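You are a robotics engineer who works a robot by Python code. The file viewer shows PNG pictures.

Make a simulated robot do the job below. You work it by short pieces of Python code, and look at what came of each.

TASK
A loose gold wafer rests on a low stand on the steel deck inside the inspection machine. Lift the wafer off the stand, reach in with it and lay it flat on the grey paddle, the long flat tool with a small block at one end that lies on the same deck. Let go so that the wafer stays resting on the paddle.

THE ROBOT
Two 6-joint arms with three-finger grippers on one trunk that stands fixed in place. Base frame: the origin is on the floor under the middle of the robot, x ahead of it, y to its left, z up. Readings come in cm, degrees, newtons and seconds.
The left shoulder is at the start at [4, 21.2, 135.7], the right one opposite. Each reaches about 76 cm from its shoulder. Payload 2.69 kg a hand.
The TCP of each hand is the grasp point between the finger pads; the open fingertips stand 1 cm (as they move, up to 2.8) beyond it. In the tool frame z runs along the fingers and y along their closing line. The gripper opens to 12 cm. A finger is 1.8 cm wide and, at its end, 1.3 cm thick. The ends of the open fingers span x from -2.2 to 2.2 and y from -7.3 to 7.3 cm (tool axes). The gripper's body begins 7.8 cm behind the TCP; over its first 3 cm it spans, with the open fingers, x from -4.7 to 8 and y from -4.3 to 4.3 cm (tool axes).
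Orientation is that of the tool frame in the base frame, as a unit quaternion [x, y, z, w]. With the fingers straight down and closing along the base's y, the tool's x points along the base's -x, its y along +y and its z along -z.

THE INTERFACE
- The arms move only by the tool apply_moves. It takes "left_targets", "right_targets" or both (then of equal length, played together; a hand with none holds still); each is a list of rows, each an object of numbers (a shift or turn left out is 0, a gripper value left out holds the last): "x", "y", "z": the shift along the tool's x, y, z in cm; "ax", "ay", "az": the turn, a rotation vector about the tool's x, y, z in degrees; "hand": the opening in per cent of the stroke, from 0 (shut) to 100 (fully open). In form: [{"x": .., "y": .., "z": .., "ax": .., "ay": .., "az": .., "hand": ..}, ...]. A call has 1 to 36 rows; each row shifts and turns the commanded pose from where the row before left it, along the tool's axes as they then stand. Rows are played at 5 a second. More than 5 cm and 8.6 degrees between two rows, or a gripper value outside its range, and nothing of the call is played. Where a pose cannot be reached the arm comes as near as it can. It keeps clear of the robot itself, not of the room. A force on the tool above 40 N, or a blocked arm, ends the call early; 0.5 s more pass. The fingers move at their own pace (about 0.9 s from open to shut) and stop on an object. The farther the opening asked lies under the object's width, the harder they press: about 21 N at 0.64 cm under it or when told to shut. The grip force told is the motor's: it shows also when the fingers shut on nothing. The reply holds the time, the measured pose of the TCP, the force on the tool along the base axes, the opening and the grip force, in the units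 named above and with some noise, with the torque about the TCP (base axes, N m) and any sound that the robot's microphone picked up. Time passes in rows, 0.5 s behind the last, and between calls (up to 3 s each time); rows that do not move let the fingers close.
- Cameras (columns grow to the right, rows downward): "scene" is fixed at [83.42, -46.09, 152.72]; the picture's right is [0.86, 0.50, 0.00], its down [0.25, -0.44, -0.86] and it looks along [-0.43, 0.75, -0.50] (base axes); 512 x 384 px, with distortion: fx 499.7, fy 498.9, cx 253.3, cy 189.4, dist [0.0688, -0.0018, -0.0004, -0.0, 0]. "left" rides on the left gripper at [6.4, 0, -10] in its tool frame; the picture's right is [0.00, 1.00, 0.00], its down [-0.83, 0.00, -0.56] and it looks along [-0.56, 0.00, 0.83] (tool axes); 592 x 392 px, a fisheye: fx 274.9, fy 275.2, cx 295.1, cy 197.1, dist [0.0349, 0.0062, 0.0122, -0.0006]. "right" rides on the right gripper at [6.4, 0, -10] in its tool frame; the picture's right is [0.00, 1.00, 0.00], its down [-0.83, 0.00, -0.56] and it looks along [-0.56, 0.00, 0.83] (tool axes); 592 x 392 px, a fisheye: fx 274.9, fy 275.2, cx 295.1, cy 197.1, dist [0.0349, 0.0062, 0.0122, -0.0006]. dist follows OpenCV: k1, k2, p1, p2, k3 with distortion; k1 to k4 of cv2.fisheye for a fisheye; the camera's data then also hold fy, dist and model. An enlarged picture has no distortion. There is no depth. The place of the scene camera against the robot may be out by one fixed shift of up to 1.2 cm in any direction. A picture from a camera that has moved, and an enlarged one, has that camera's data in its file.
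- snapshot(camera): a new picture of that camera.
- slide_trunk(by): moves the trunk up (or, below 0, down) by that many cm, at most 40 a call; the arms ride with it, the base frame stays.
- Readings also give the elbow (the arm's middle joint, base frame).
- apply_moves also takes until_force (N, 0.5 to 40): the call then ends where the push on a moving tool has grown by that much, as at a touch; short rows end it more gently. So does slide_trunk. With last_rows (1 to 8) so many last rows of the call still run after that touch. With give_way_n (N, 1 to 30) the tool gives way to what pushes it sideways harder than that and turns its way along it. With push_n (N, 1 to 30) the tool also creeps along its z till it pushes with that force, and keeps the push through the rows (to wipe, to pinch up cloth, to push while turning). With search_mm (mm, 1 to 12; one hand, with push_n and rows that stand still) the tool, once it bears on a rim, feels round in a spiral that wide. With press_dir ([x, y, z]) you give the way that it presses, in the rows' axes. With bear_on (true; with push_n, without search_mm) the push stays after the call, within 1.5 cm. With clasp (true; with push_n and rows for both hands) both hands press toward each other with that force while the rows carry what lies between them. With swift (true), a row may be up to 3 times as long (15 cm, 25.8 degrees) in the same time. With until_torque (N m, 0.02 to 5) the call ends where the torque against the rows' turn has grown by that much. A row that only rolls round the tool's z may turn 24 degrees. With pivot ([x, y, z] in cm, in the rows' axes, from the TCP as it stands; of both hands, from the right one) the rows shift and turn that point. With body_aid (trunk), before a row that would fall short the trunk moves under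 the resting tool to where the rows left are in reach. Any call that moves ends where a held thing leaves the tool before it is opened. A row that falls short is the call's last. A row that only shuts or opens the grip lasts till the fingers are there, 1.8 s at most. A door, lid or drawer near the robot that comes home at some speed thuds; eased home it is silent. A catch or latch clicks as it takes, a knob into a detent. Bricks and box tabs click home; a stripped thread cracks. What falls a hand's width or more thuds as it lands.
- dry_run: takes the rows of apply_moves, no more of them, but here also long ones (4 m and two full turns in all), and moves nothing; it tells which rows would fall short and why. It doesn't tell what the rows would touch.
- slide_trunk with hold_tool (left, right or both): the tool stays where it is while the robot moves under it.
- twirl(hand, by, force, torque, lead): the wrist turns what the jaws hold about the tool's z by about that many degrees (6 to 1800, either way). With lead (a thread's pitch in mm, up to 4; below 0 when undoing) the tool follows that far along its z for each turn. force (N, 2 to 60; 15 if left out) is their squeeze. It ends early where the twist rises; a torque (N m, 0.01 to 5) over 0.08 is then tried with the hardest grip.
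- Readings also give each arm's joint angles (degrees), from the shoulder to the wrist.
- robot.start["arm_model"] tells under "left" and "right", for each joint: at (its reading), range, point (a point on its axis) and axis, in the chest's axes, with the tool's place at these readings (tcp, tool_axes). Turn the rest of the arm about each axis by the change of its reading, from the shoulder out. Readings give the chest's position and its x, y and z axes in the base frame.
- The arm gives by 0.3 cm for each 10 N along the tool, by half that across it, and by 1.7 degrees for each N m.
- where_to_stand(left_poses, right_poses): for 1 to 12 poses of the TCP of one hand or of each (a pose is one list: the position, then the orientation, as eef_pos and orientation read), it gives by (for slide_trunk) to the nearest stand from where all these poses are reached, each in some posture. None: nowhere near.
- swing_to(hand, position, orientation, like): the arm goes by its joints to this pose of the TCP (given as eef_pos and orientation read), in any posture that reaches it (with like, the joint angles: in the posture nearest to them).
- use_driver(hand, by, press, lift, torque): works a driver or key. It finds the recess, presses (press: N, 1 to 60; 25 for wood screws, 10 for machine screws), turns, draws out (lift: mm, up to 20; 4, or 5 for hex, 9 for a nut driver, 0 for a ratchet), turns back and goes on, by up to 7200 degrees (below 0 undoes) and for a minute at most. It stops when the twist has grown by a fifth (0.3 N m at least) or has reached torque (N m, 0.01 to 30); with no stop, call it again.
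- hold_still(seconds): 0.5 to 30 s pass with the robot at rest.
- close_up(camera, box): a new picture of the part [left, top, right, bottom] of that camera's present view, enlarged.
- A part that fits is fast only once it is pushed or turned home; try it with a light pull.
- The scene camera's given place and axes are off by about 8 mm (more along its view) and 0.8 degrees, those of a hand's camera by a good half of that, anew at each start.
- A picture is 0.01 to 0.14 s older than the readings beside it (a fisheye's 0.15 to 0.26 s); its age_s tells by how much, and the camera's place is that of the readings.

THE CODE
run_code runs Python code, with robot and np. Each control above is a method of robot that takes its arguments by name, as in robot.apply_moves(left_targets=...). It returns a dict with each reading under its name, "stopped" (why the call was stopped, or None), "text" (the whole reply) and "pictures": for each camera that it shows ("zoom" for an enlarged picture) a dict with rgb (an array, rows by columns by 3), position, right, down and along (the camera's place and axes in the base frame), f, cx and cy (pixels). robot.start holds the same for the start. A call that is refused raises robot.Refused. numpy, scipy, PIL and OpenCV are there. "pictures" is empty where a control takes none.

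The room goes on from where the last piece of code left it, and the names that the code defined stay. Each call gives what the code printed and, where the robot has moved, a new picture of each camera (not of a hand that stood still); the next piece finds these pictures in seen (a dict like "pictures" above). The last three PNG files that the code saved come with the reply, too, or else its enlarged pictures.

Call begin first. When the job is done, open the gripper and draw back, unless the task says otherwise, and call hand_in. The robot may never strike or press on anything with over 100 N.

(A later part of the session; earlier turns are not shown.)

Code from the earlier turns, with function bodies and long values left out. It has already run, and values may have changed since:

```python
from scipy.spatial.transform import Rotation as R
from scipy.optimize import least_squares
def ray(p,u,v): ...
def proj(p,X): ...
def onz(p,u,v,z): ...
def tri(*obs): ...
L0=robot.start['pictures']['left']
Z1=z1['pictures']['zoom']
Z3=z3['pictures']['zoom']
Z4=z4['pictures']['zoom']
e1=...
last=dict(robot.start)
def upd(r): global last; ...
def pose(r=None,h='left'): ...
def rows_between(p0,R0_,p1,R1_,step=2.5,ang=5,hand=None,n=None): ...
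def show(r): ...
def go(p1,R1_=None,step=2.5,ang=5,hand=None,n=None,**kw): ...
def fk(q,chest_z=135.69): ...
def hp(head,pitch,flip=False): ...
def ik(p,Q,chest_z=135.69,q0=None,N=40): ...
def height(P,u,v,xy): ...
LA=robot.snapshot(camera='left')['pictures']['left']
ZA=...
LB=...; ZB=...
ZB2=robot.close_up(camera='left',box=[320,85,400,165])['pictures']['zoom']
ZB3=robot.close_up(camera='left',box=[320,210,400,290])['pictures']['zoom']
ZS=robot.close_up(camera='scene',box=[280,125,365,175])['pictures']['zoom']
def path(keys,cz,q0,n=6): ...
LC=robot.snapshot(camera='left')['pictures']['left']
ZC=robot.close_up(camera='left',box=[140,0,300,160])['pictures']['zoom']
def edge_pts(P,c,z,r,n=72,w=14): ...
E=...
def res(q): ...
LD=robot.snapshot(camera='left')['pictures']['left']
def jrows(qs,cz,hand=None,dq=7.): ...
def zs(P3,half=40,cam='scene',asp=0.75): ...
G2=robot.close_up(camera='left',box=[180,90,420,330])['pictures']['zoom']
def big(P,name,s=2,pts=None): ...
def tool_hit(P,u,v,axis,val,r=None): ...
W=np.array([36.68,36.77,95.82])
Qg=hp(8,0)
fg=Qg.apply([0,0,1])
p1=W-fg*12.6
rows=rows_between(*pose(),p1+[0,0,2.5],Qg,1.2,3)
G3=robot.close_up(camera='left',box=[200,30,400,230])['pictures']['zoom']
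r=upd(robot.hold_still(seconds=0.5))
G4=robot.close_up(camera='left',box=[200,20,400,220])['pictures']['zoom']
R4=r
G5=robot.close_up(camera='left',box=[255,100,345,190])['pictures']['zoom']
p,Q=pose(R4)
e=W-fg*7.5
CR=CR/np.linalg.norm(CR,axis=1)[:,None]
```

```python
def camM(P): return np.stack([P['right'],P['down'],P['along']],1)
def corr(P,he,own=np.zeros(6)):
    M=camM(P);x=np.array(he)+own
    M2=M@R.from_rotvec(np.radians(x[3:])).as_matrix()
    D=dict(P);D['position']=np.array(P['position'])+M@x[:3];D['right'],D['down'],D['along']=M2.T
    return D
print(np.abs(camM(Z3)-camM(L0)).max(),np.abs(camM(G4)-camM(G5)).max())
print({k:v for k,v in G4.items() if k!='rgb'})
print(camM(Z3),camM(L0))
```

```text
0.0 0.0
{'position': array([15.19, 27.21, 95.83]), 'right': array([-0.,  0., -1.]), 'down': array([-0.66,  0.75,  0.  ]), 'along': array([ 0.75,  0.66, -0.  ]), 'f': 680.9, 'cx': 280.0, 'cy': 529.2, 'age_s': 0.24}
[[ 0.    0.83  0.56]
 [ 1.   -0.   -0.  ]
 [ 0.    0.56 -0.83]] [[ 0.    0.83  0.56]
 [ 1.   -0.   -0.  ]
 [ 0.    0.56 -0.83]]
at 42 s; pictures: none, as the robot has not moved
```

```python
views={'0':[L0,Z3,Z4],'A':[LA,ZA],'B':[LB,ZB,ZB2,ZB3],'C':[LC,ZC],'D':[LD],'3':[G3],'4':[G4,G5]}
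vid={id(P):i for i,(k,v) in enumerate(views.items()) for P in v}
PT={'ring':[(Z3,237,420),(ZA,137,233),(ZB2,260.5,255)],
 'nc':[(Z3,321,509),(ZA,331,400),(ZB3,343,259)],'fc':[(Z3,336,530),(ZA,369,442),(ZB3,335,429)],
 'na':[(Z3,298,524),(ZB3,199,272)],'fa':[(Z3,313,545),(ZB3,202,440)],
 'grom':[(Z3,107,478.5),(LA,255,93.3),(LB,216,67),(LC,341,115.3),(LD,289.3,137.7)],
 'screw':[(Z3,188,86),(LD,445.3,107.2)],
 'cs1':[(Z3,381,417),(ZA,397,227),(LD,355,255.3)],'cs2':[(Z3,387,443),(ZA,420,277),(LD,345.2,265.5)]}
names=list(PT);X0=np.array([tri(*PT[n])[0] for n in names])
EE=E+[(LD,edge_pts(LD,(36.68,36.77),95.82,7.47,w=5))]
def unpack(x): return x[:6],x[6:10],x[10:10+42].reshape(7,6),x[52:].reshape(-1,3)
angs=np.radians(np.arange(0,360,2))
def res(x):
    he,w,own,X=unpack(x);out=[he[:3]/0.3,he[3:]/0.35,own[:,:3].ravel()/0.04,own[:,3:].ravel()/0.1,[(w[3]-7.5)/0.03]]
    cache={}
    def cp(P):
        if id(P) not in cache: cache[id(P)]=corr(P,he,own[vid[id(P)]])
        return cache[id(P)]
    for n,Xi in zip(names,X):
        for P,u,v in PT[n]: out.append((proj(cp(P),[Xi])[0]-[u,v])/(0.7 if P['f']<1000 else 1.5))
    for P,e in EE:
        out.append([np.tanh((np.hypot(*(onz(cp(P),u,v,w[2])[:2]-w[:2]))-w[3])/0.12)*1.2 for u,v in e[::3]])
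    ring=np.stack([w[0]+w[3]*np.cos(angs),w[1]+w[3]*np.sin(angs),w[2]+0*angs],1)
    a=proj(cp(G4),ring);b=proj(cp(G3),ring)
    out.append(np.array([a[:,0].min()-248,a[:,0].max()-265,a[:,1].min()-30,a[:,1].max()-529,b[:,0].min()-318.5,b[:,0].max()-353.5,b[:,1].max()-496])/1.0)
    return np.concatenate([np.ravel(o) for o in out])
x0=np.r_[np.zeros(6),36.68,36.77,96.2,7.5,np.zeros(42),X0.ravel()]
s=least_squares(res,x0,max_nfev=25);HE,w,own,X=unpack(s.x)
print('cost',s.cost,len(s.fun),'HE',HE,'wafer',w,s.fun[-7:])
sd=np.sqrt(np.diag(np.linalg.inv(s.jac.T@s.jac)));print('sd',sd[:10],sd[52:55])
for n,Xi in zip(names,X): print(n,Xi)
G2c=corr(G2,HE)
Rp={'left_eef_pos':[25.25,34.89,105.92],'left_orientation':hp(8.4,0).as_quat()}
print('lower tip',tool_hit(G2c,697/2,182/2,0,2.2,Rp),'upper tip',tool_hit(G2c,435/2,290/2,0,.9,Rp))
```

```text
cost 36.02051494123021 186 HE [ 0.11  0.42 -0.52  0.04 -0.11  0.24] wafer [36.69 36.76 96.42  7.49] [ 0.   -0.41  0.39 -0.37 -0.47  0.71  0.02]
sd [0.07 0.08 0.11 0.17 0.11 0.19 0.06 0.07 0.06 0.02] [0.07 0.12 0.25]
ring [31.5  64.57 92.  ]
nc [40.12 77.32 93.05]
fc [42.79 80.66 93.12]
na [42.01 75.77 93.09]
fa [44.68 79.12 93.12]
grom [36.87 52.62 91.97]
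screw [13.34 53.18 91.88]
cs1 [31.31 76.95 93.49]
cs2 [33.5  79.04 93.62]
lower tip [2.2  1.51 2.32] upper tip [ 0.9  -1.48  2.5 ]
at 42 s; pictures: none, as the robot has not moved
```

```python
W=w[:3].copy()
def go2(p1,Q1,**kw):
    r=go(p1,Q1,**kw)
    return r
r=go(W-fg*12.0,Qg,step=0.5)
r=go(W-fg*8.0,Qg,step=0.5,until_force=4)
r=upd(robot.hold_still(seconds=0.5));show(r)
H1=robot.close_up(camera='left',box=[215,70,375,230])['pictures']['zoom']
H2=zs(pose()[0]+[2,0,-1],50)
print(W-fg*8.0)
```

```text
stop None | t 42.7 pos [24.74 35.01 96.37] head 8.1 pitch -0.1 xz -0.3 F [-0.1, 0.4, 0.1] M [0.01, -0.01, -0.02] w 3.07 0.1 q [-44.7, 20.4, 0.0, 93.6, -146.0, -42.4, -101.4] elb [-13.5, 31.35, 114.3] chest 135.7
stop None | t 45.0 pos [28.86 35.7  96.42] head 8.1 pitch 0.1 xz 0.2 F [-0.7, 1.5, -0.3] M [0.02, -0.01, -0.01] w 3.07 0.1 q [-38.5, 21.6, 0.0, 92.7, -143.4, -37.0, -102.4] elb [-10.64, 31.89, 112.65] chest 135.7
stop None | t 45.5 pos [28.86 35.7  96.44] head 8.1 pitch 0.1 xz 0.2 F [0.1, -0.4, 0.1] M [0.03, -0.01, 0.0] w 3.07 0.1 q [-38.6, 21.6, 0.0, 92.8, -143.4, -37.0, -102.5] elb [-10.64, 31.89, 112.65] chest 135.7
[28.77 35.65 96.42]
at 45 s; pictures: scene, left, 065_zoom.png, 066_zoom.png
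```

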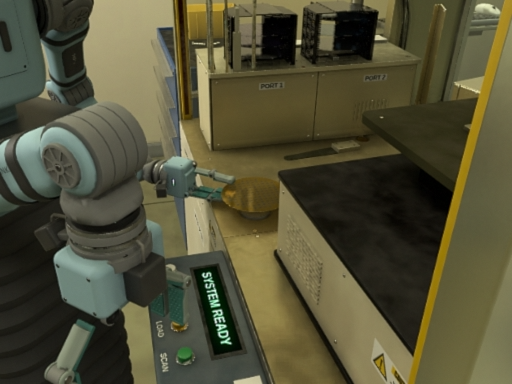

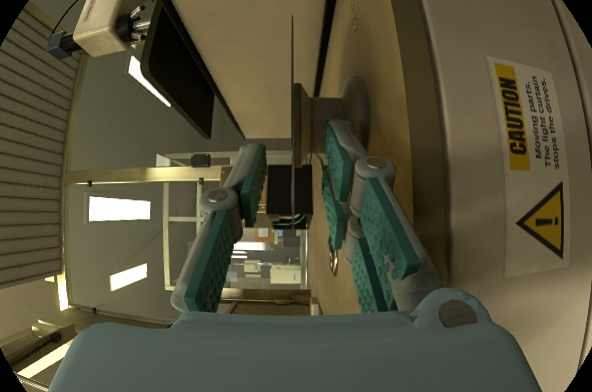

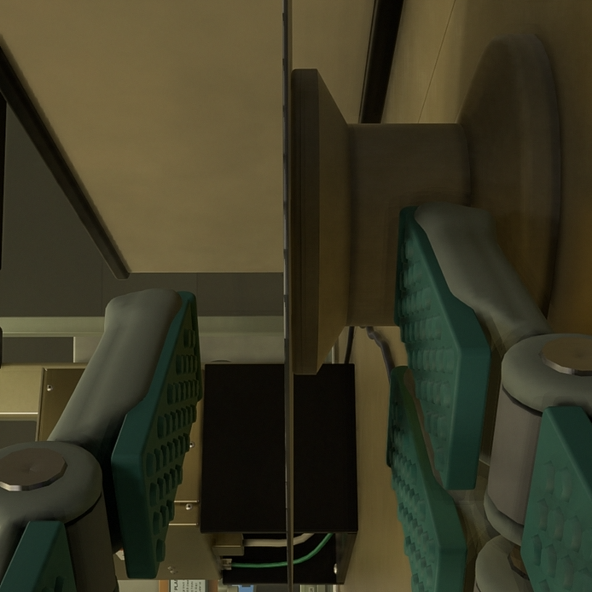

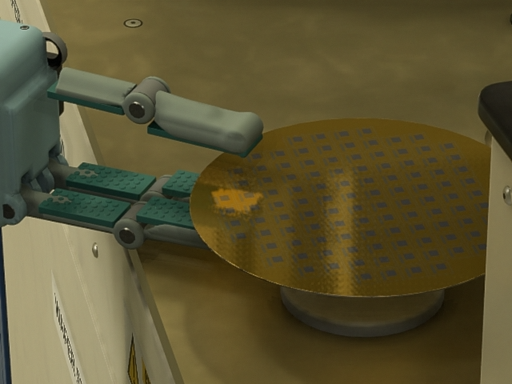

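```python
r=upd(robot.apply_moves(left_targets=[{'y':-0.12,'hand':20},{'hand':15},{'hand':10},{'hand':6.5},{},{}]));show(r)
H3=robot.close_up(camera='left',box=[245,110,345,210])['pictures']['zoom']
```

```text
stop None | t 47.2 pos [28.85 35.79 96.52] head 8.1 pitch 0.1 xz 0.2 F [0.1, -1.3, 0.9] M [-0.04, 0.02, 0.02] w 0.82 0.1 q [-38.7, 21.6, 0.0, 93.0, -143.2, -36.8, -102.7] elb [-10.77, 31.53, 112.73] chest 135.7
at 47 s; pictures: scene, left, 069_zoom.png
```

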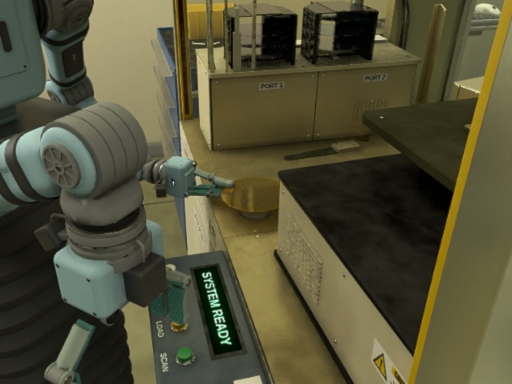

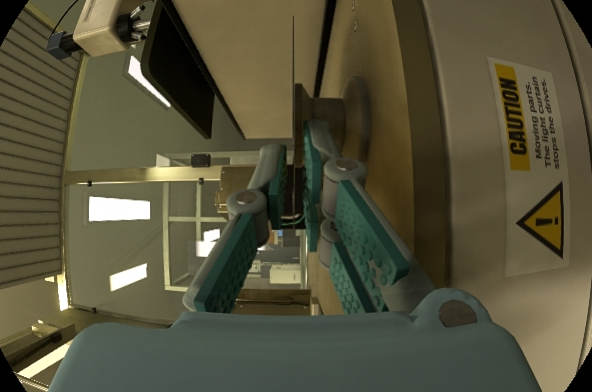

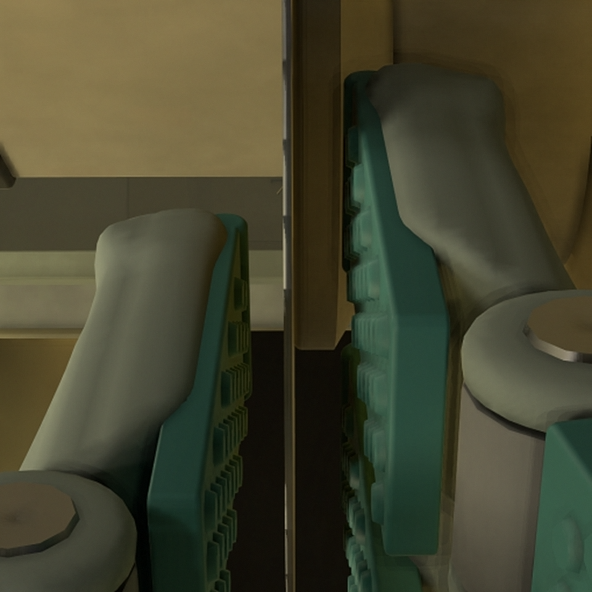

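```python
r=upd(robot.apply_moves(left_targets=[{'y':-0.11},{},{'hand':3.5},{'hand':0},{},{},{}]));show(r)
H4=robot.close_up(camera='left',box=[185,10,405,230])['pictures']['zoom']
H5=zs(pose()[0]+[4,0,-1],50)
```

```text
stop None | t 49.5 pos [28.67 35.69 96.61] head 8.2 pitch 0.2 xz 0.2 F [-0.4, -0.9, 0.0] M [0.0, 0.04, 0.01] w 0.08 16.1 q [-39.0, 21.8, 0.0, 93.6, -142.7, -36.6, -103.1] elb [-10.79, 32.12, 112.74] chest 135.7
at 50 s; pictures: scene, left, 072_zoom.png, 073_zoom.png
```

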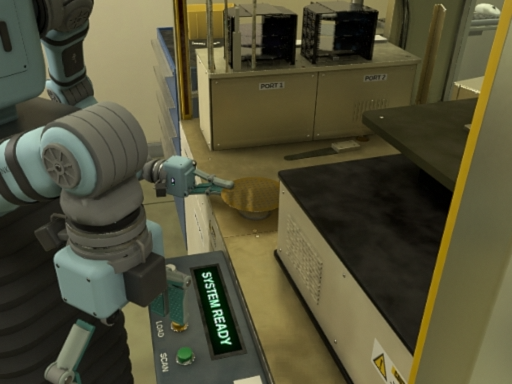

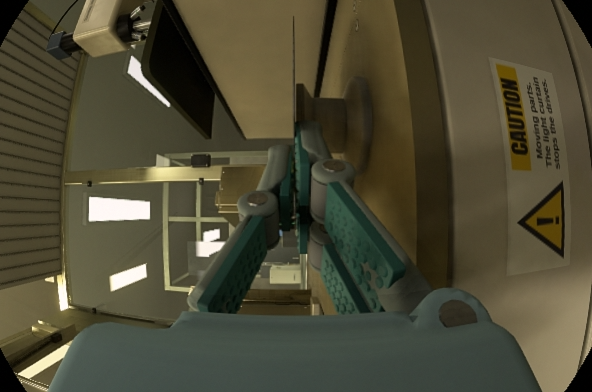

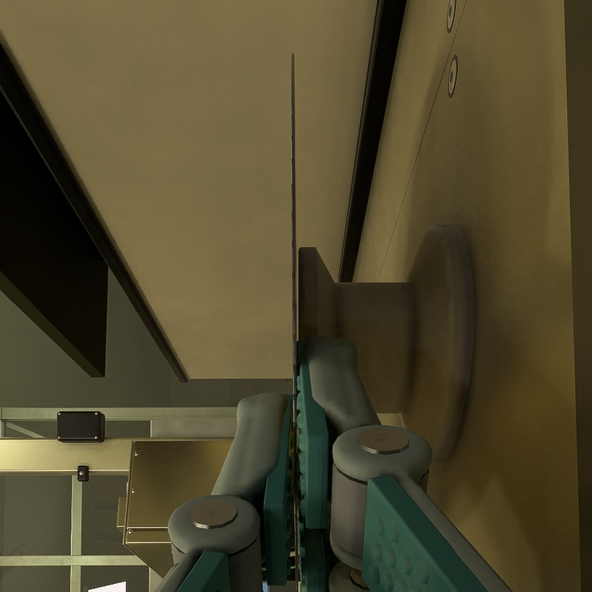

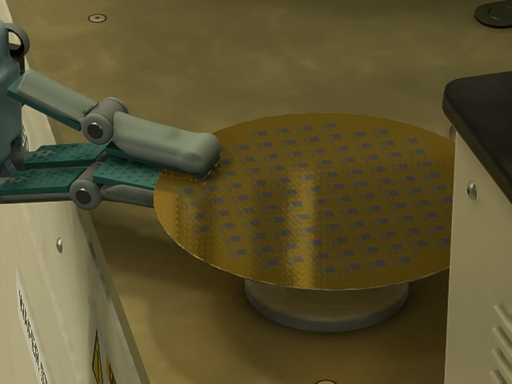

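```python
pg,Qgm=pose()
r=go([28.75,35.7,100.2],Qg,step=0.5)
r=upd(robot.hold_still(seconds=1.0));show(r)
H6=robot.close_up(camera='left',box=[185,10,405,230])['pictures']['zoom']
H7=zs(pose()[0]+[6,0,-1],55)
```

```text
stop None | t 51.5 pos [ 28.72  35.73 100.47] head 7.7 pitch -0.2 xz -0.1 F [0.3, 0.5, -1.7] M [-0.03, 0.01, 0.01] w 0.08 16.1 q [-43.8, 26.4, 0.0, 104.3, -130.7, -34.2, -113.4] elb [-12.28, 34.49, 114.51] chest 135.7
stop None | t 52.5 pos [ 28.74  35.73 100.46] head 7.7 pitch -0.2 xz -0.1 F [0.2, 0.0, 0.0] M [-0.01, 0.04, -0.01] w 0.08 15.8 q [-43.8, 26.3, 0.0, 104.2, -130.9, -34.2, -113.3] elb [-12.37, 34.41, 114.69] chest 135.7
at 53 s; pictures: scene, left, 077_zoom.png, 078_zoom.png
```

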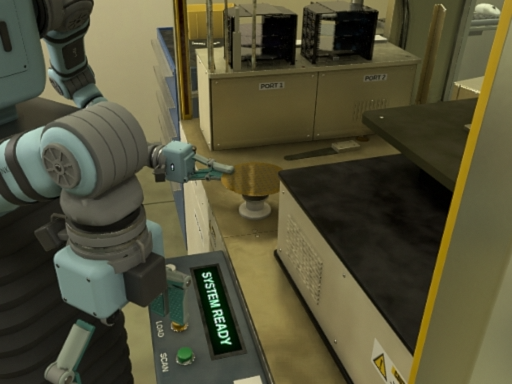

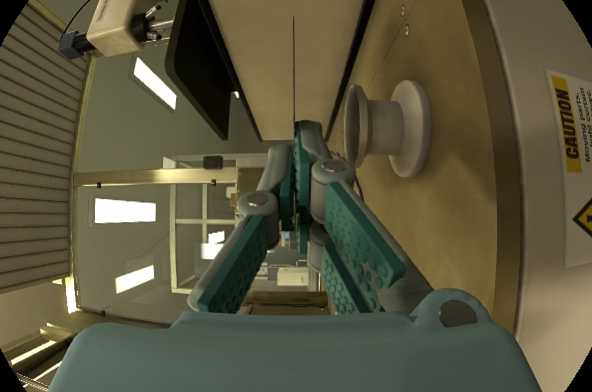

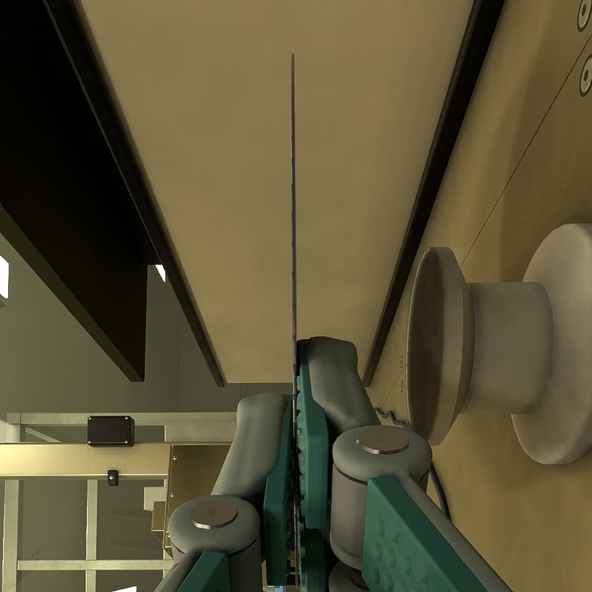

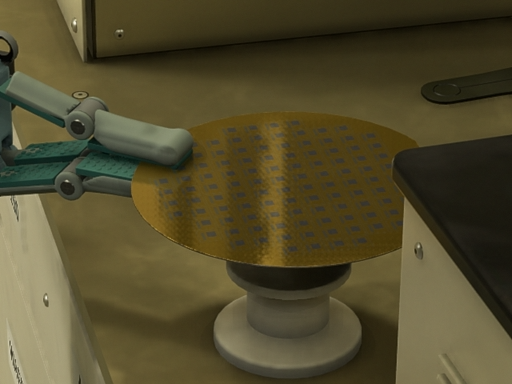

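```python
vi=lambda P:corr(P,HE,own[vid[id(P)]])
TIP=onz(vi(ZB2),275,134,92.0);TIP2=onz(vi(ZB),263,144,92.0);BF=onz(vi(ZB3),258,165,92.0);RING=X[0]
AX=BF-RING;AX[2]=0;AX/=np.linalg.norm(AX);HEAD=np.degrees(np.arctan2(AX[1],AX[0]))
TIP=RING+AX*((TIP2-RING)@AX);TIP[2]=92.0
print('tip',TIP,'block',BF,'len',np.linalg.norm(BF-TIP),'head',HEAD)
wl=np.array([onz(vi(ZB),u,v,91.78) for u,v in [(533,0),(461,215),(375,470),(337,585)]]+[onz(vi(ZA),u,v,91.78) for u,v in [(272,0),(390,247),(475,425)]]);print('wall y-x',wl[:,1]-wl[:,0],'screws',X[7,1]-X[7,0],X[8,1]-X[8,0])
C=TIP+AX*6.4;print('C',C,'wall gap',(45.6-(C[1]-C[0]))/2**.5-7.5)
WT=np.array([0.07,0,8.0])
def tcp_for(c,Q): return np.array(c)-Q.apply(WT)
Q1=hp(25,0);Q2=hp(HEAD,6)
pa=tcp_for([36.5,47,102],Q1);pb=tcp_for([35.3,65,100],Q2)
rows=rows_between(*pose(),pa,Q1,1.2,2)+rows_between(pa,Q1,pb,Q2,1.2,2);print(len(rows))
d=robot.dry_run(left_targets=rows)['text'];print(d)
if d.startswith('every'):
    r=upd(robot.apply_moves(left_targets=rows));show(r)
    r=upd(robot.hold_still(seconds=0.6));show(r)
    J1=robot.close_up(camera='left',box=[185,10,445,270])['pictures']['zoom']
    J2=zs(pose()[0]+[4,5,-3],60)
```

```text
tip [30.53 63.36 92.  ] block [40.24 75.5  92.  ] len 15.540108560200668 head 51.33886312888784
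wall y-x [46.11 46.09 46.   46.01 46.   45.94 45.88] screws 45.64439589507769 45.54057325829874
C [34.53 68.36 92.  ] wall gap 0.8241264314559356
23
every row is in reach
stop None | t 57.6 pos [ 30.5   58.89 100.68] head 51.5 pitch 6.2 xz -0.2 F [0.5, 0.1, -0.1] M [-0.03, 0.03, -0.03] w 0.08 16.6 q [-28.8, 42.6, 0.0, 94.0, -59.6, -55.4, -153.1] elb [-4.2, 41.08, 115.26] chest 135.7
stop None | t 58.2 pos [ 30.5   58.87 100.7 ] head 51.4 pitch 6.2 xz -0.2 F [0.1, -0.3, 0.1] M [-0.01, 0.01, 0.0] w 0.08 16.5 q [-28.8, 42.5, 0.0, 94.0, -59.8, -55.4, -153.0] elb [-4.2, 41.08, 115.26] chest 135.7
at 58 s; pictures: scene, left, 083_zoom.png, 084_zoom.png
```

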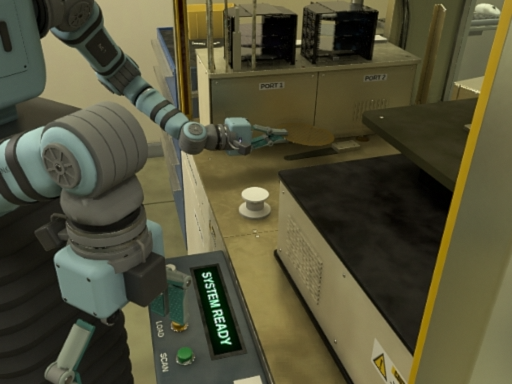

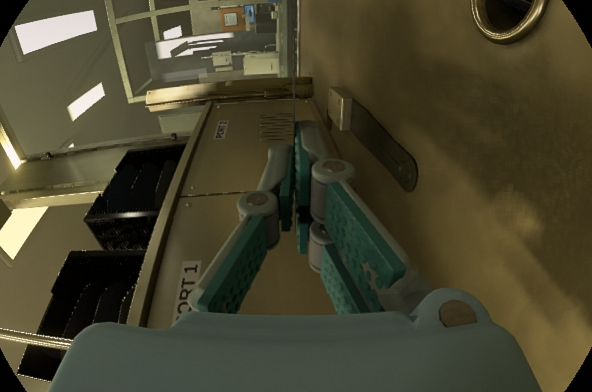

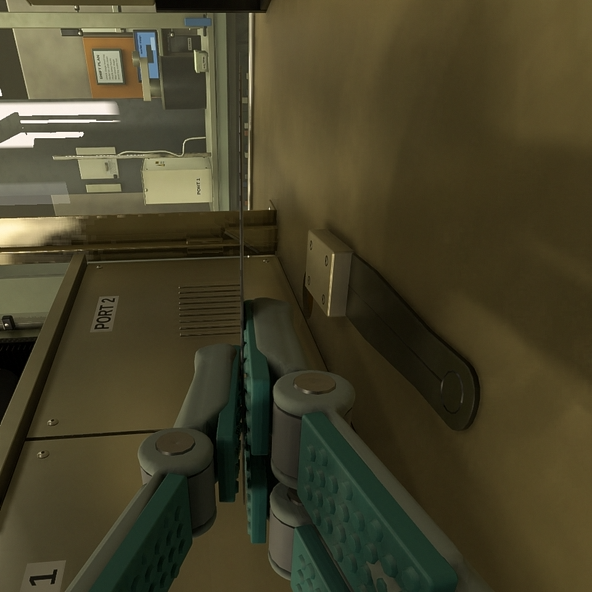

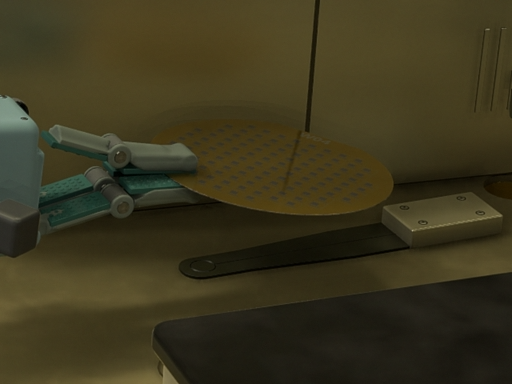

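```python
J1c=corr(J1,HE)
print('ring pred',proj(J1c,[RING]),'seen (452,392)',' hit',onz(J1c,452,392,92.0),'tri',tri((J1c,452,392),(vi(ZB2),260.5,255),(vi(ZA),137,233)))
# scene camera calibration from known points
SP=[(ZS,56,237,RING),(ZS,342,154,X[1]),(ZS,422,141,X[2]),(ZS,369,175,X[3]),(ZS,449,162,X[4]),(Z1,83,33,X[6]),(ZS,170,110,X[7]),(ZS,231,103,X[8])]
def rs(x):
    o=[x[:3]/1.0,x[3:]/0.8]+[(proj(corr(P,x),[Xi])[0]-[u,v])/2 for P,u,v,Xi in SP]
    o.append([(np.hypot(*(onz(corr(Z1,x),u,v,96.45)[:2]-W[:2]))-7.5)/0.1 for u,v in e1])
    return np.concatenate(o)
ss=least_squares(rs,np.zeros(6));SE=ss.x;print(SE,ss.fun)
def wring(p,Q,wt=None,n=48):
    wt=WT if wt is None else wt
    a=np.linspace(0,2*np.pi,n,endpoint=False)
    return p+Q.apply(wt+7.5*np.stack([np.cos(a),0*a,np.sin(a)],1))
p,Q=pose()
big(corr(J2,SE),'j2.png',2,np.vstack([wring(p,Q),RING,TIP,BF,p+Q.apply([0,0,2.5])]))
big(J1c,'j1.png',2,np.vstack([RING,TIP,BF,X[1:5]]))
```

```text
ring pred [[449.84 392.32]] seen (452,392)  hit [31.48 64.4  92.  ] tri (array([31.51, 64.6 , 91.9 ]), [0.0, 0.02, 0.01])
[-0.56 -0.61 -0.   -0.18  0.7  -0.59] [-0.56 -0.61 -0.   -0.22  0.87 -0.74 -0.11  0.22  0.69  0.96  0.42  0.33
  0.1   0.86  0.32  0.28  0.26 -0.66 -0.63 -0.59 -1.18 -0.98 -0.06 -0.06
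  1.63  0.97 -0.23 -2.17 -0.38  1.58  0.79  0.04 -1.66 -0.41 -0.26]
at 58 s; pictures: j2.png, j1.png
```

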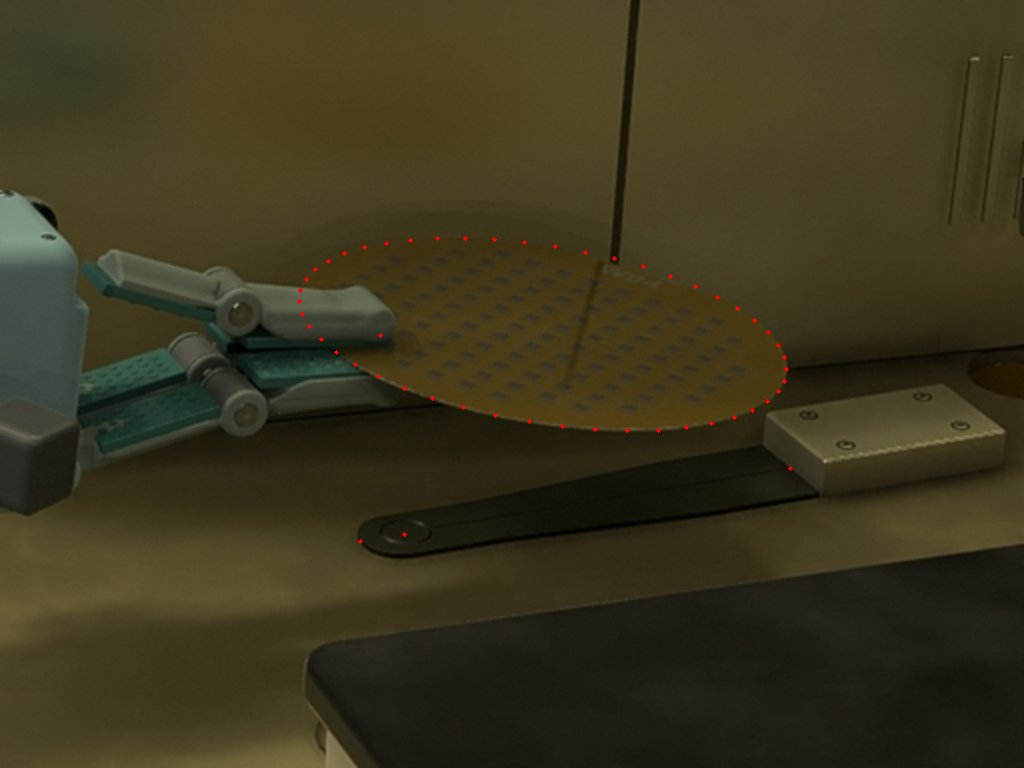

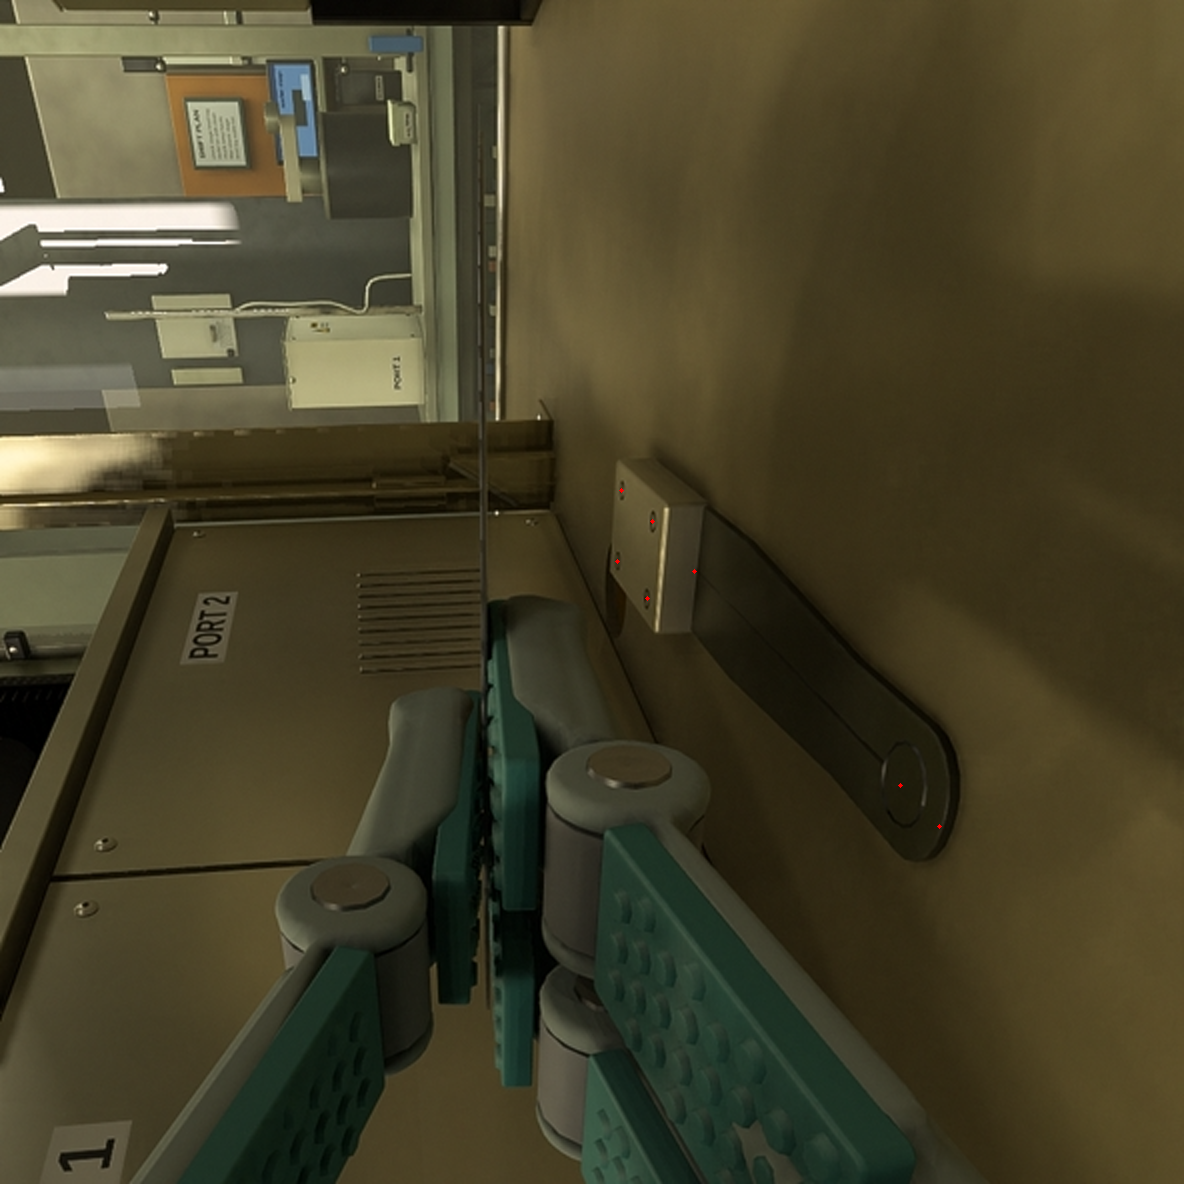

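```python
NR=np.array([AX[1],-AX[0],0.])  # right of the paddle axis, away from the wall
FAR=TIP+AX*13.9+NR*0.1
def lay_pose(h,pit=12):
    Q=hp(HEAD,pit);return FAR+[0,0,h]-Q.apply(WT+[0,0,7.5]),Q
def rim_pose(rim,pit,w,zr=0.5):
    Q=hp(HEAD,pit);return np.array(rim)-Q.apply([0.07,w/2,zr]),Q
RIM=FAR-AX*14.8+[0,0,2.6]
for cz in(135.7,135,134,133,132):
    q=np.array(last['left_joint angles']);s='%.1f '%cz
    for pit in(12,20,28,34,38,42,46):
        o=ik(*rim_pose(RIM,pit,2.4),cz,q0=q)
        if not o: s+=' X';break
        q=o[0];s+='| %d: %.0f,%.0f,%.0f '%(pit,*q[4:])
    print(s,fk(q,cz)[2][[3,4,5]].ravel())
    for back in(2,5):
        o=ik(*rim_pose(RIM-AX*back,38,2.4),cz,q0=q);print('    back',back,o,fk(o[0],cz)[2][3] if o else '')
```

```text
135.7 | 12: -61,-44,-146 | 20: -42,-44,-157 | 28: -25,-44,-165 | 34: -12,-44,-170  X [ -1.22  46.41 121.44   4.69  48.72 116.36  18.73  48.58 108.2 ]
    back 2 [array([ -35.67,   63.73,    0.  ,   95.77,   -6.42,  -46.37, -167.96])] [ -1.34  47.47 123.56]
    back 5 [array([ -41.9 ,   64.85,    0.  ,  102.6 ,  -10.63,  -51.3 , -161.26])] [ -2.28  47.72 124.59]
135.0 | 12: -59,-45,-147 | 20: -40,-45,-157 | 28: -23,-45,-164 | 34: -11,-45,-168 | 38: -3,-44,-171  X [ -0.43  47.7  122.99   5.53  49.93 117.92  19.35  49.35 109.42]
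    back 2 [array([ -37.61,   66.33,    0.  ,   97.24,   -5.87,  -47.24, -165.28])] [ -1.01  48.03 124.  ]
    back 5 [array([ -44.09,   67.87,    0.  ,  104.07,  -10.11,  -52.36, -158.08])] [ -1.72  48.34 125.16]
134.0 | 12: -56,-47,-149 | 20: -38,-47,-157 | 28: -22,-47,-162 | 34: -10,-46,-165 | 38: -2,-45,-168 | 42: 6,-43,-170  X [  0.84  49.05 125.02   6.73  51.2  119.85  20.03  50.19 110.57]
    back 2 [array([ -40.93,   70.67,    0.  ,   99.28,   -5.27,  -48.41, -160.44])] [ -0.29  48.85 124.87]
    back 5 [array([ -48.05,   73.18,    0.  ,  106.11,   -9.56,  -53.92, -152.09])] [ -0.48  49.25 126.29]
133.0 | 12: -53,-49,-150 | 20: -36,-49,-156 | 28: -20,-49,-160 | 34: -9,-48,-161 | 38: -2,-46,-162 | 42: 6,-44,-163 | 46: 14,-41,-165  [  3.09  50.17 127.94   8.66  52.32 122.42  20.75  51.09 111.65]
    back 2 [array([ -45.52,   76.36,    0.  ,  101.23,   -5.05,  -49.53, -153.45])] [  0.98  49.67 126.2 ]
    back 5 [array([ -54.63,   81.41,    0.  ,  108.06,   -9.48,  -55.83, -141.87])] [  2.01  50.17 128.23]
132.0 | 12: -50,-51,-150 | 20: -34,-51,-155 | 28: -19,-51,-157 | 34: -8,-49,-156 | 38: -2,-47,-154 | 42: 2,-43,-143  X [  5.63  50.5  129.8   10.39  52.26 123.44  20.04  50.18 110.55]
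    back 2 [array([ -57.98,   89.99,    0.  ,  103.09,   -6.67,  -51.45, -134.17])] [  5.44  50.5  129.67]
    back 5 []
at 58 s; pictures: none, as the robot has not moved
```

```python
r=upd(robot.slide_trunk(by=-1.0,hold_tool='left'));show(r)
p1,Q1=lay_pose(3.0);print(p1)
r=go(p1,Q1,step=0.6,ang=1.2,until_force=4)
p1,Q1=lay_pose(1.2)
r=go(p1,Q1,step=0.3,until_force=3)
def state(name='a',hold=0.6):
    r=upd(robot.hold_still(seconds=hold));show(r)
    p,Q=pose();far=p+Q.apply(WT+[0,0,7.5]);d=far-TIP
    print('far edge (if held) s %.2f right %.2f h %.2f'%(d@AX,d@NR,d[2]))
    A=robot.close_up(camera='left',box=[215,10,435,230])['pictures']['zoom']
    B=robot.close_up(camera='scene',box=[258,108,368,190])['pictures']['zoom']
    return corr(A,HE),corr(B,SE)
A,B=state()
big(A,'a.png',2,np.vstack([RING,TIP,BF,FAR]));big(B,'b.png',2,np.vstack([wring(*pose()),RING,BF,FAR]))
```

```text
stop None | t 59.0 pos [ 30.49  58.88 100.66] head 51.4 pitch 5.8 xz -0.1 F [0.0, -1.3, -0.7] M [0.0, 0.0, -0.02] w 0.08 16.5 q [-29.9, 44.0, 0.0, 95.9, -58.3, -56.8, -153.3] elb [-4.16, 41.55, 115.36] chest 134.75
[29.77 62.36 98.22]
stop None | t 61.2 pos [29.42 62.33 98.29] head 51.5 pitch 12.4 xz 0.3 F [0.2, 0.0, 0.2] M [-0.04, -0.01, 0.0] w 0.08 16.2 q [-30.6, 48.8, 0.0, 89.6, -50.8, -50.4, -149.8] elb [-3.74, 43.33, 116.75] chest 134.76
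stop None | t 63.0 pos [29.97 62.37 96.24] head 51.1 pitch 12.1 xz -0.2 F [0.7, -0.4, 0.2] M [0.01, 0.0, 0.02] w 0.08 16.0 q [-26.4, 44.6, 0.0, 83.4, -56.6, -46.2, -148.7] elb [-2.96, 41.94, 114.93] chest 134.76
stop None | t 63.6 pos [29.96 62.36 96.27] head 51.2 pitch 12.2 xz -0.3 F [-0.1, -0.3, 0.3] M [-0.01, 0.03, -0.01] w 0.08 16.0 q [-26.5, 44.6, 0.0, 83.6, -56.4, -46.2, -148.8] elb [-2.96, 41.94, 114.93] chest 134.76
far edge (if held) s 14.01 right 0.30 h 1.00
at 64 s; pictures: scene, right, left, a.png, b.png
```

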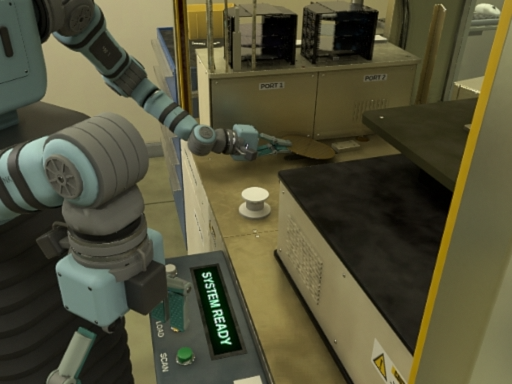

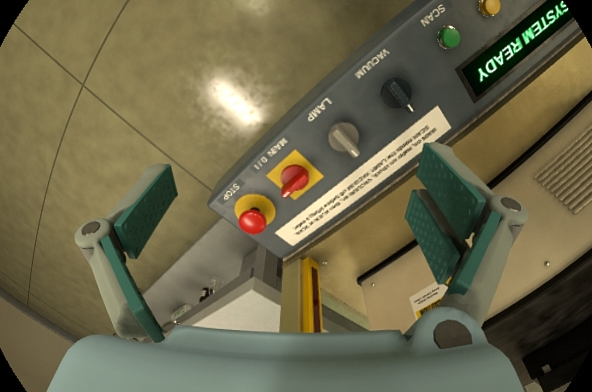

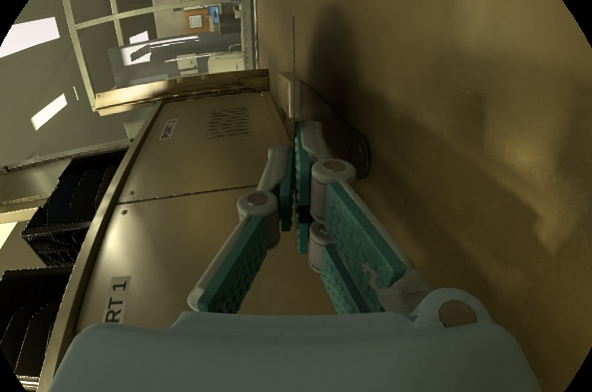

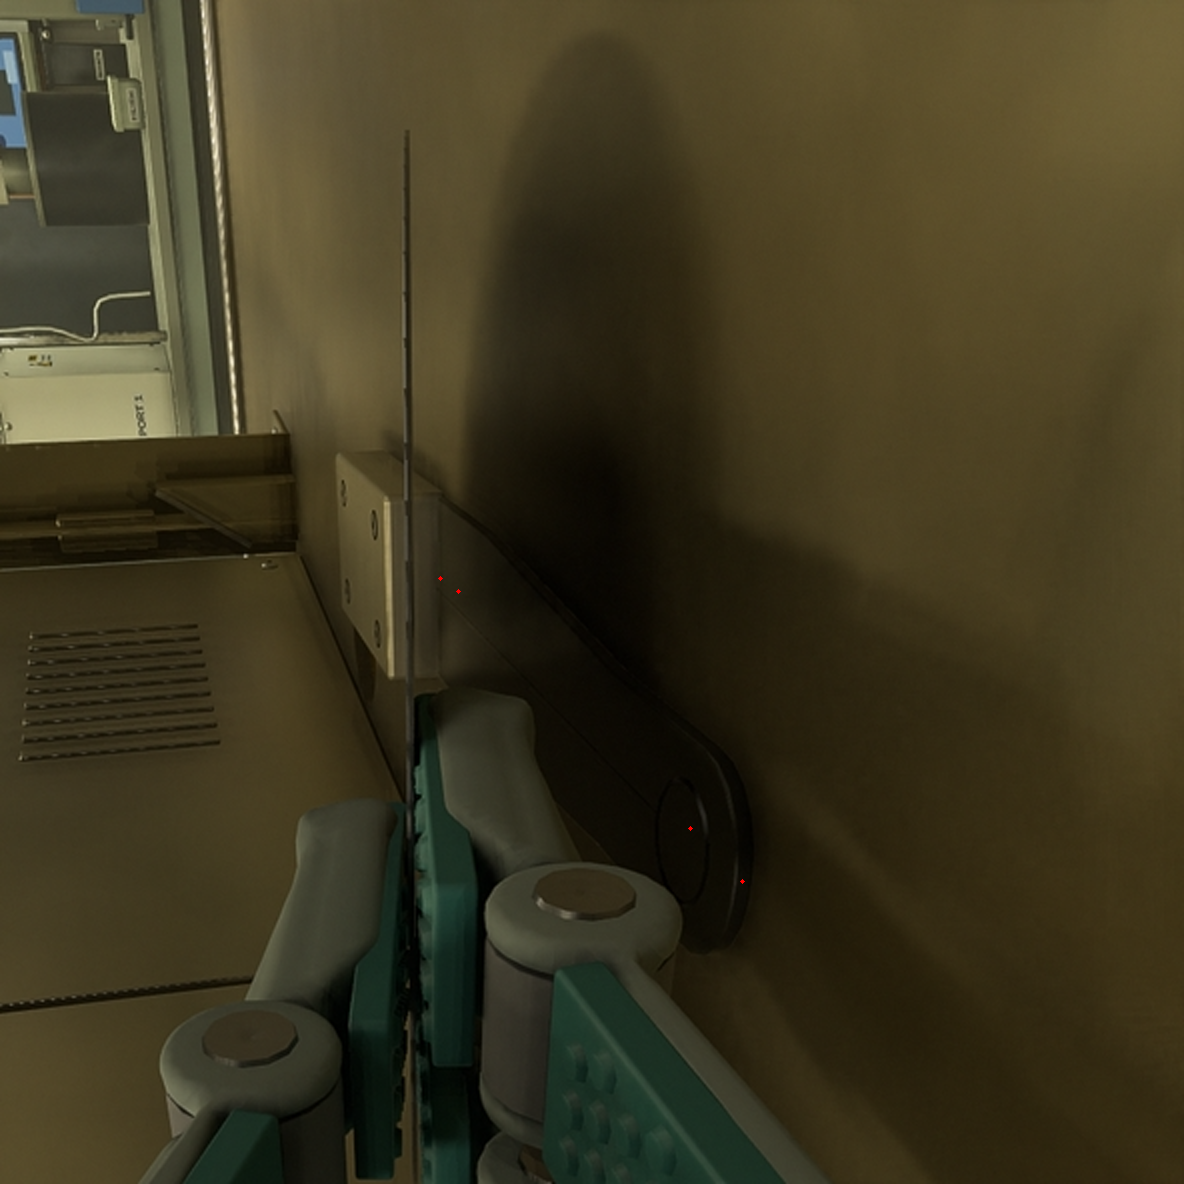

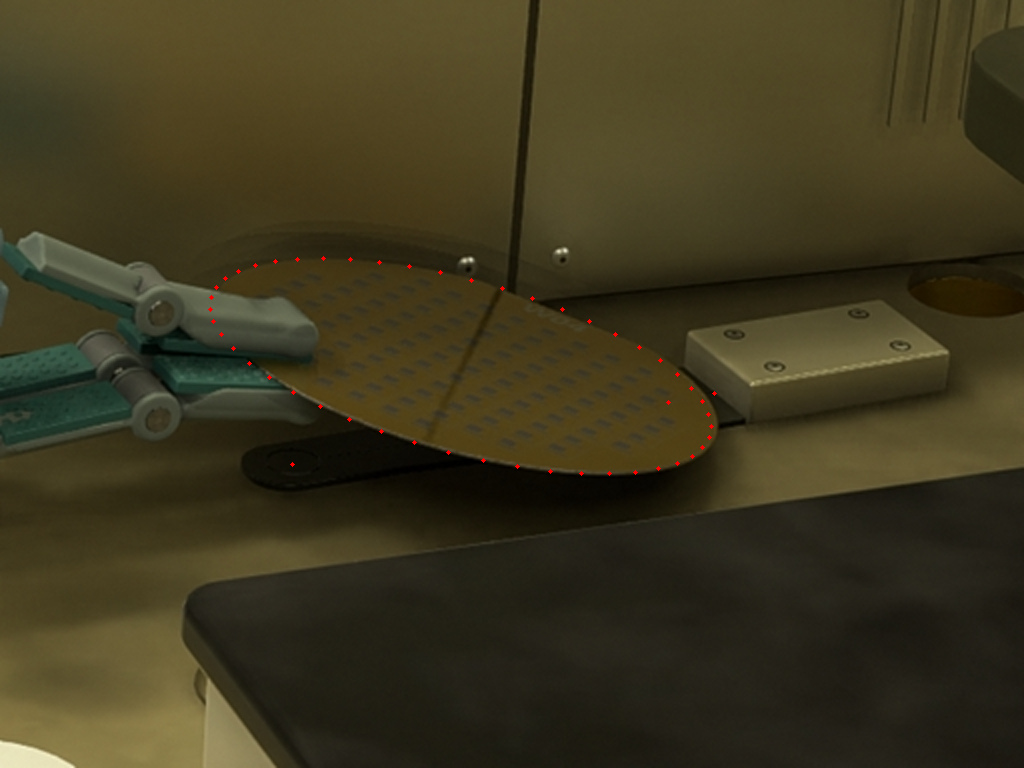

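```python
def nudge(d,n=3,hand=None,**kw):
    p,Q=pose();t=Q.inv().apply(np.array(d,float))/n
    rows=[dict(x=float(t[0]),y=float(t[1]),z=float(t[2])) for i in range(n)]
    if hand is not None:
        for row in rows: row['hand']=hand
    r=upd(robot.apply_moves(left_targets=rows,**kw));return r
r=nudge(-NR*0.22+[0,0,-0.65],n=5);show(r)
A,B=state()
big(A,'a.png',2,np.vstack([RING,TIP,BF,FAR]))
A2=robot.close_up(camera='left',box=[265,70,335,140])['pictures']['zoom']
```

```text
stop None | t 64.9 pos [29.78 62.49 95.67] head 51.2 pitch 12.0 xz -0.4 F [0.3, 0.6, -0.5] M [0.01, 0.01, 0.0] w 0.08 16.9 q [-25.7, 43.4, 0.0, 81.5, -58.9, -45.1, -147.2] elb [-2.59, 41.42, 114.73] chest 134.76
stop None | t 65.5 pos [29.79 62.47 95.67] head 51.2 pitch 12.2 xz -0.3 F [-1.0, 0.8, 0.3] M [-0.02, -0.01, -0.01] w 0.08 16.5 q [-25.7, 43.4, 0.0, 81.5, -58.7, -45.1, -147.3] elb [-2.66, 41.38, 114.25] chest 134.76
far edge (if held) s 13.99 right 0.08 h 0.41
at 66 s; pictures: scene, left, a.png
```

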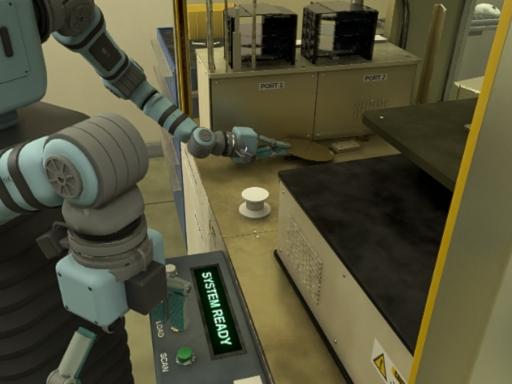

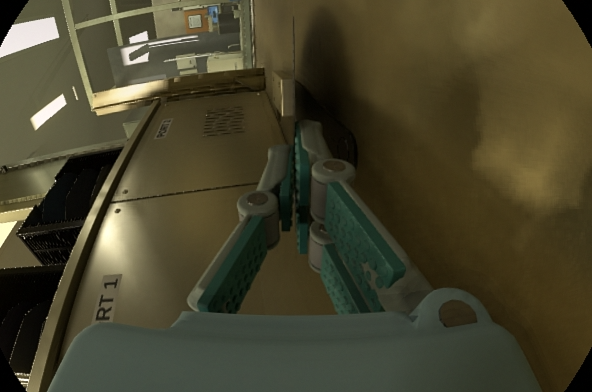

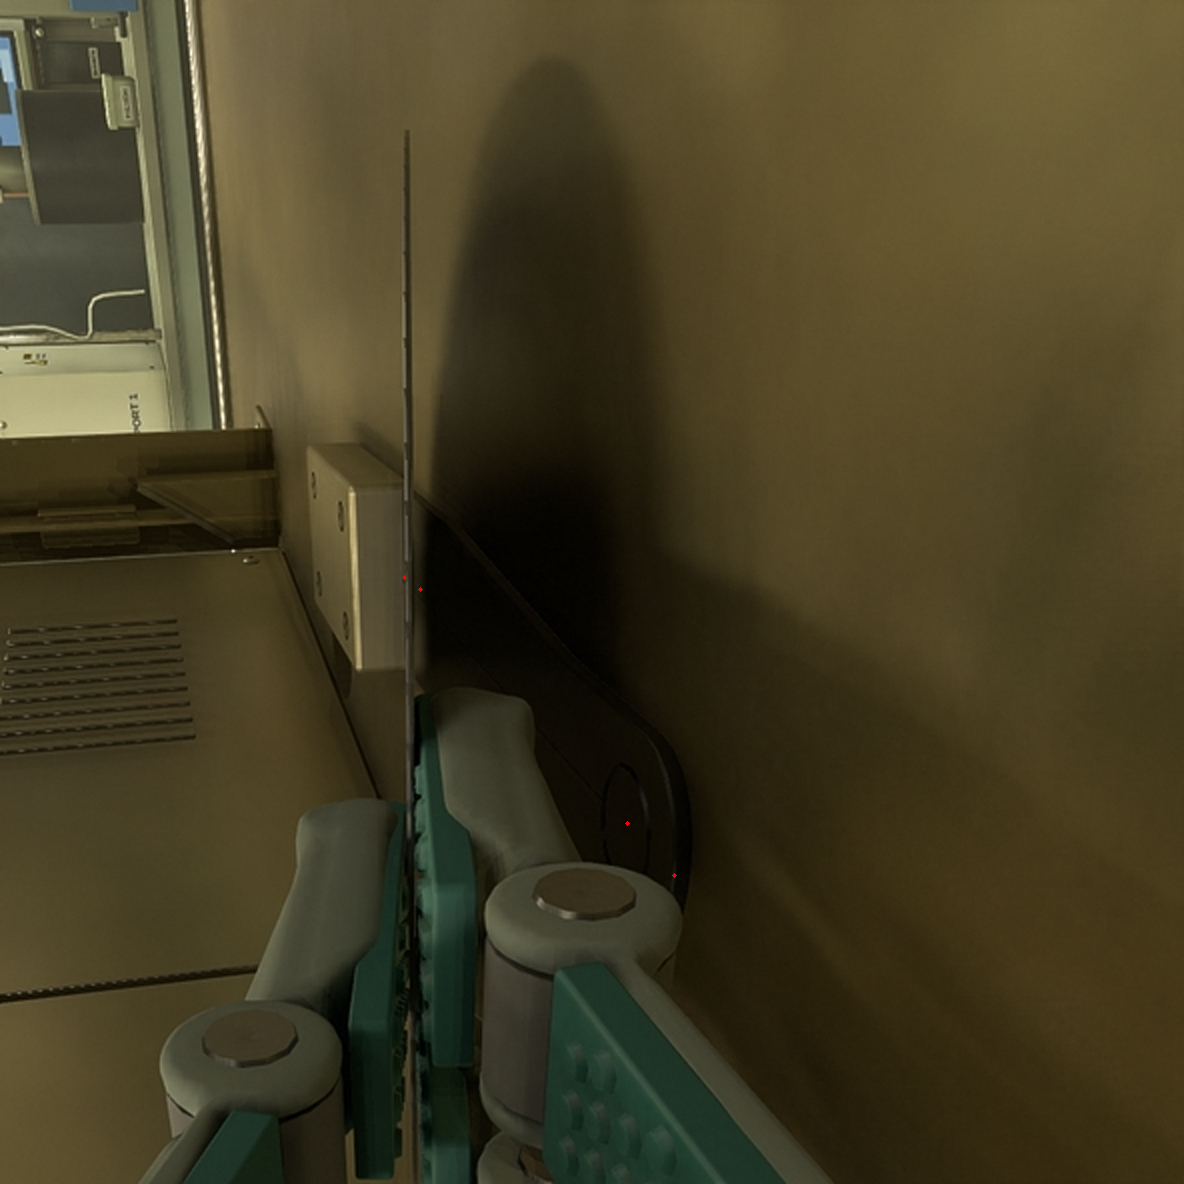

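```python
r=upd(robot.hold_still(seconds=2));show(r)
r=nudge([0,0,-0.23],n=3);show(r)
A,B=state(hold=2)
big(A,'a.png',2,np.vstack([RING,TIP,BF,FAR]));big(B,'b.png',2)
```

```text
stop None | t 67.5 pos [29.79 62.47 95.67] head 51.2 pitch 12.2 xz -0.3 F [-0.4, -0.4, -0.5] M [-0.05, 0.0, -0.03] w 0.08 15.8 q [-25.7, 43.4, 0.0, 81.5, -58.7, -45.1, -147.3] elb [-2.66, 41.38, 114.25] chest 134.76
stop None | t 68.4 pos [29.96 62.48 95.49] head 51.1 pitch 12.0 xz -0.3 F [0.1, -0.2, 0.4] M [-0.02, 0.02, 0.02] w 0.08 16.8 q [-25.2, 43.3, 0.0, 81.0, -59.0, -44.7, -147.2] elb [-2.65, 41.2, 114.2] chest 134.76
stop None | t 70.4 pos [29.95 62.48 95.48] head 51.1 pitch 12.0 xz -0.3 F [0.3, 0.3, -0.6] M [-0.03, 0.0, -0.01] w 0.08 16.3 q [-25.2, 43.3, 0.0, 81.0, -59.0, -44.8, -147.2] elb [-2.65, 41.2, 114.2] chest 134.76
far edge (if held) s 14.11 right 0.23 h 0.26
at 70 s; pictures: scene, a.png, b.png
```

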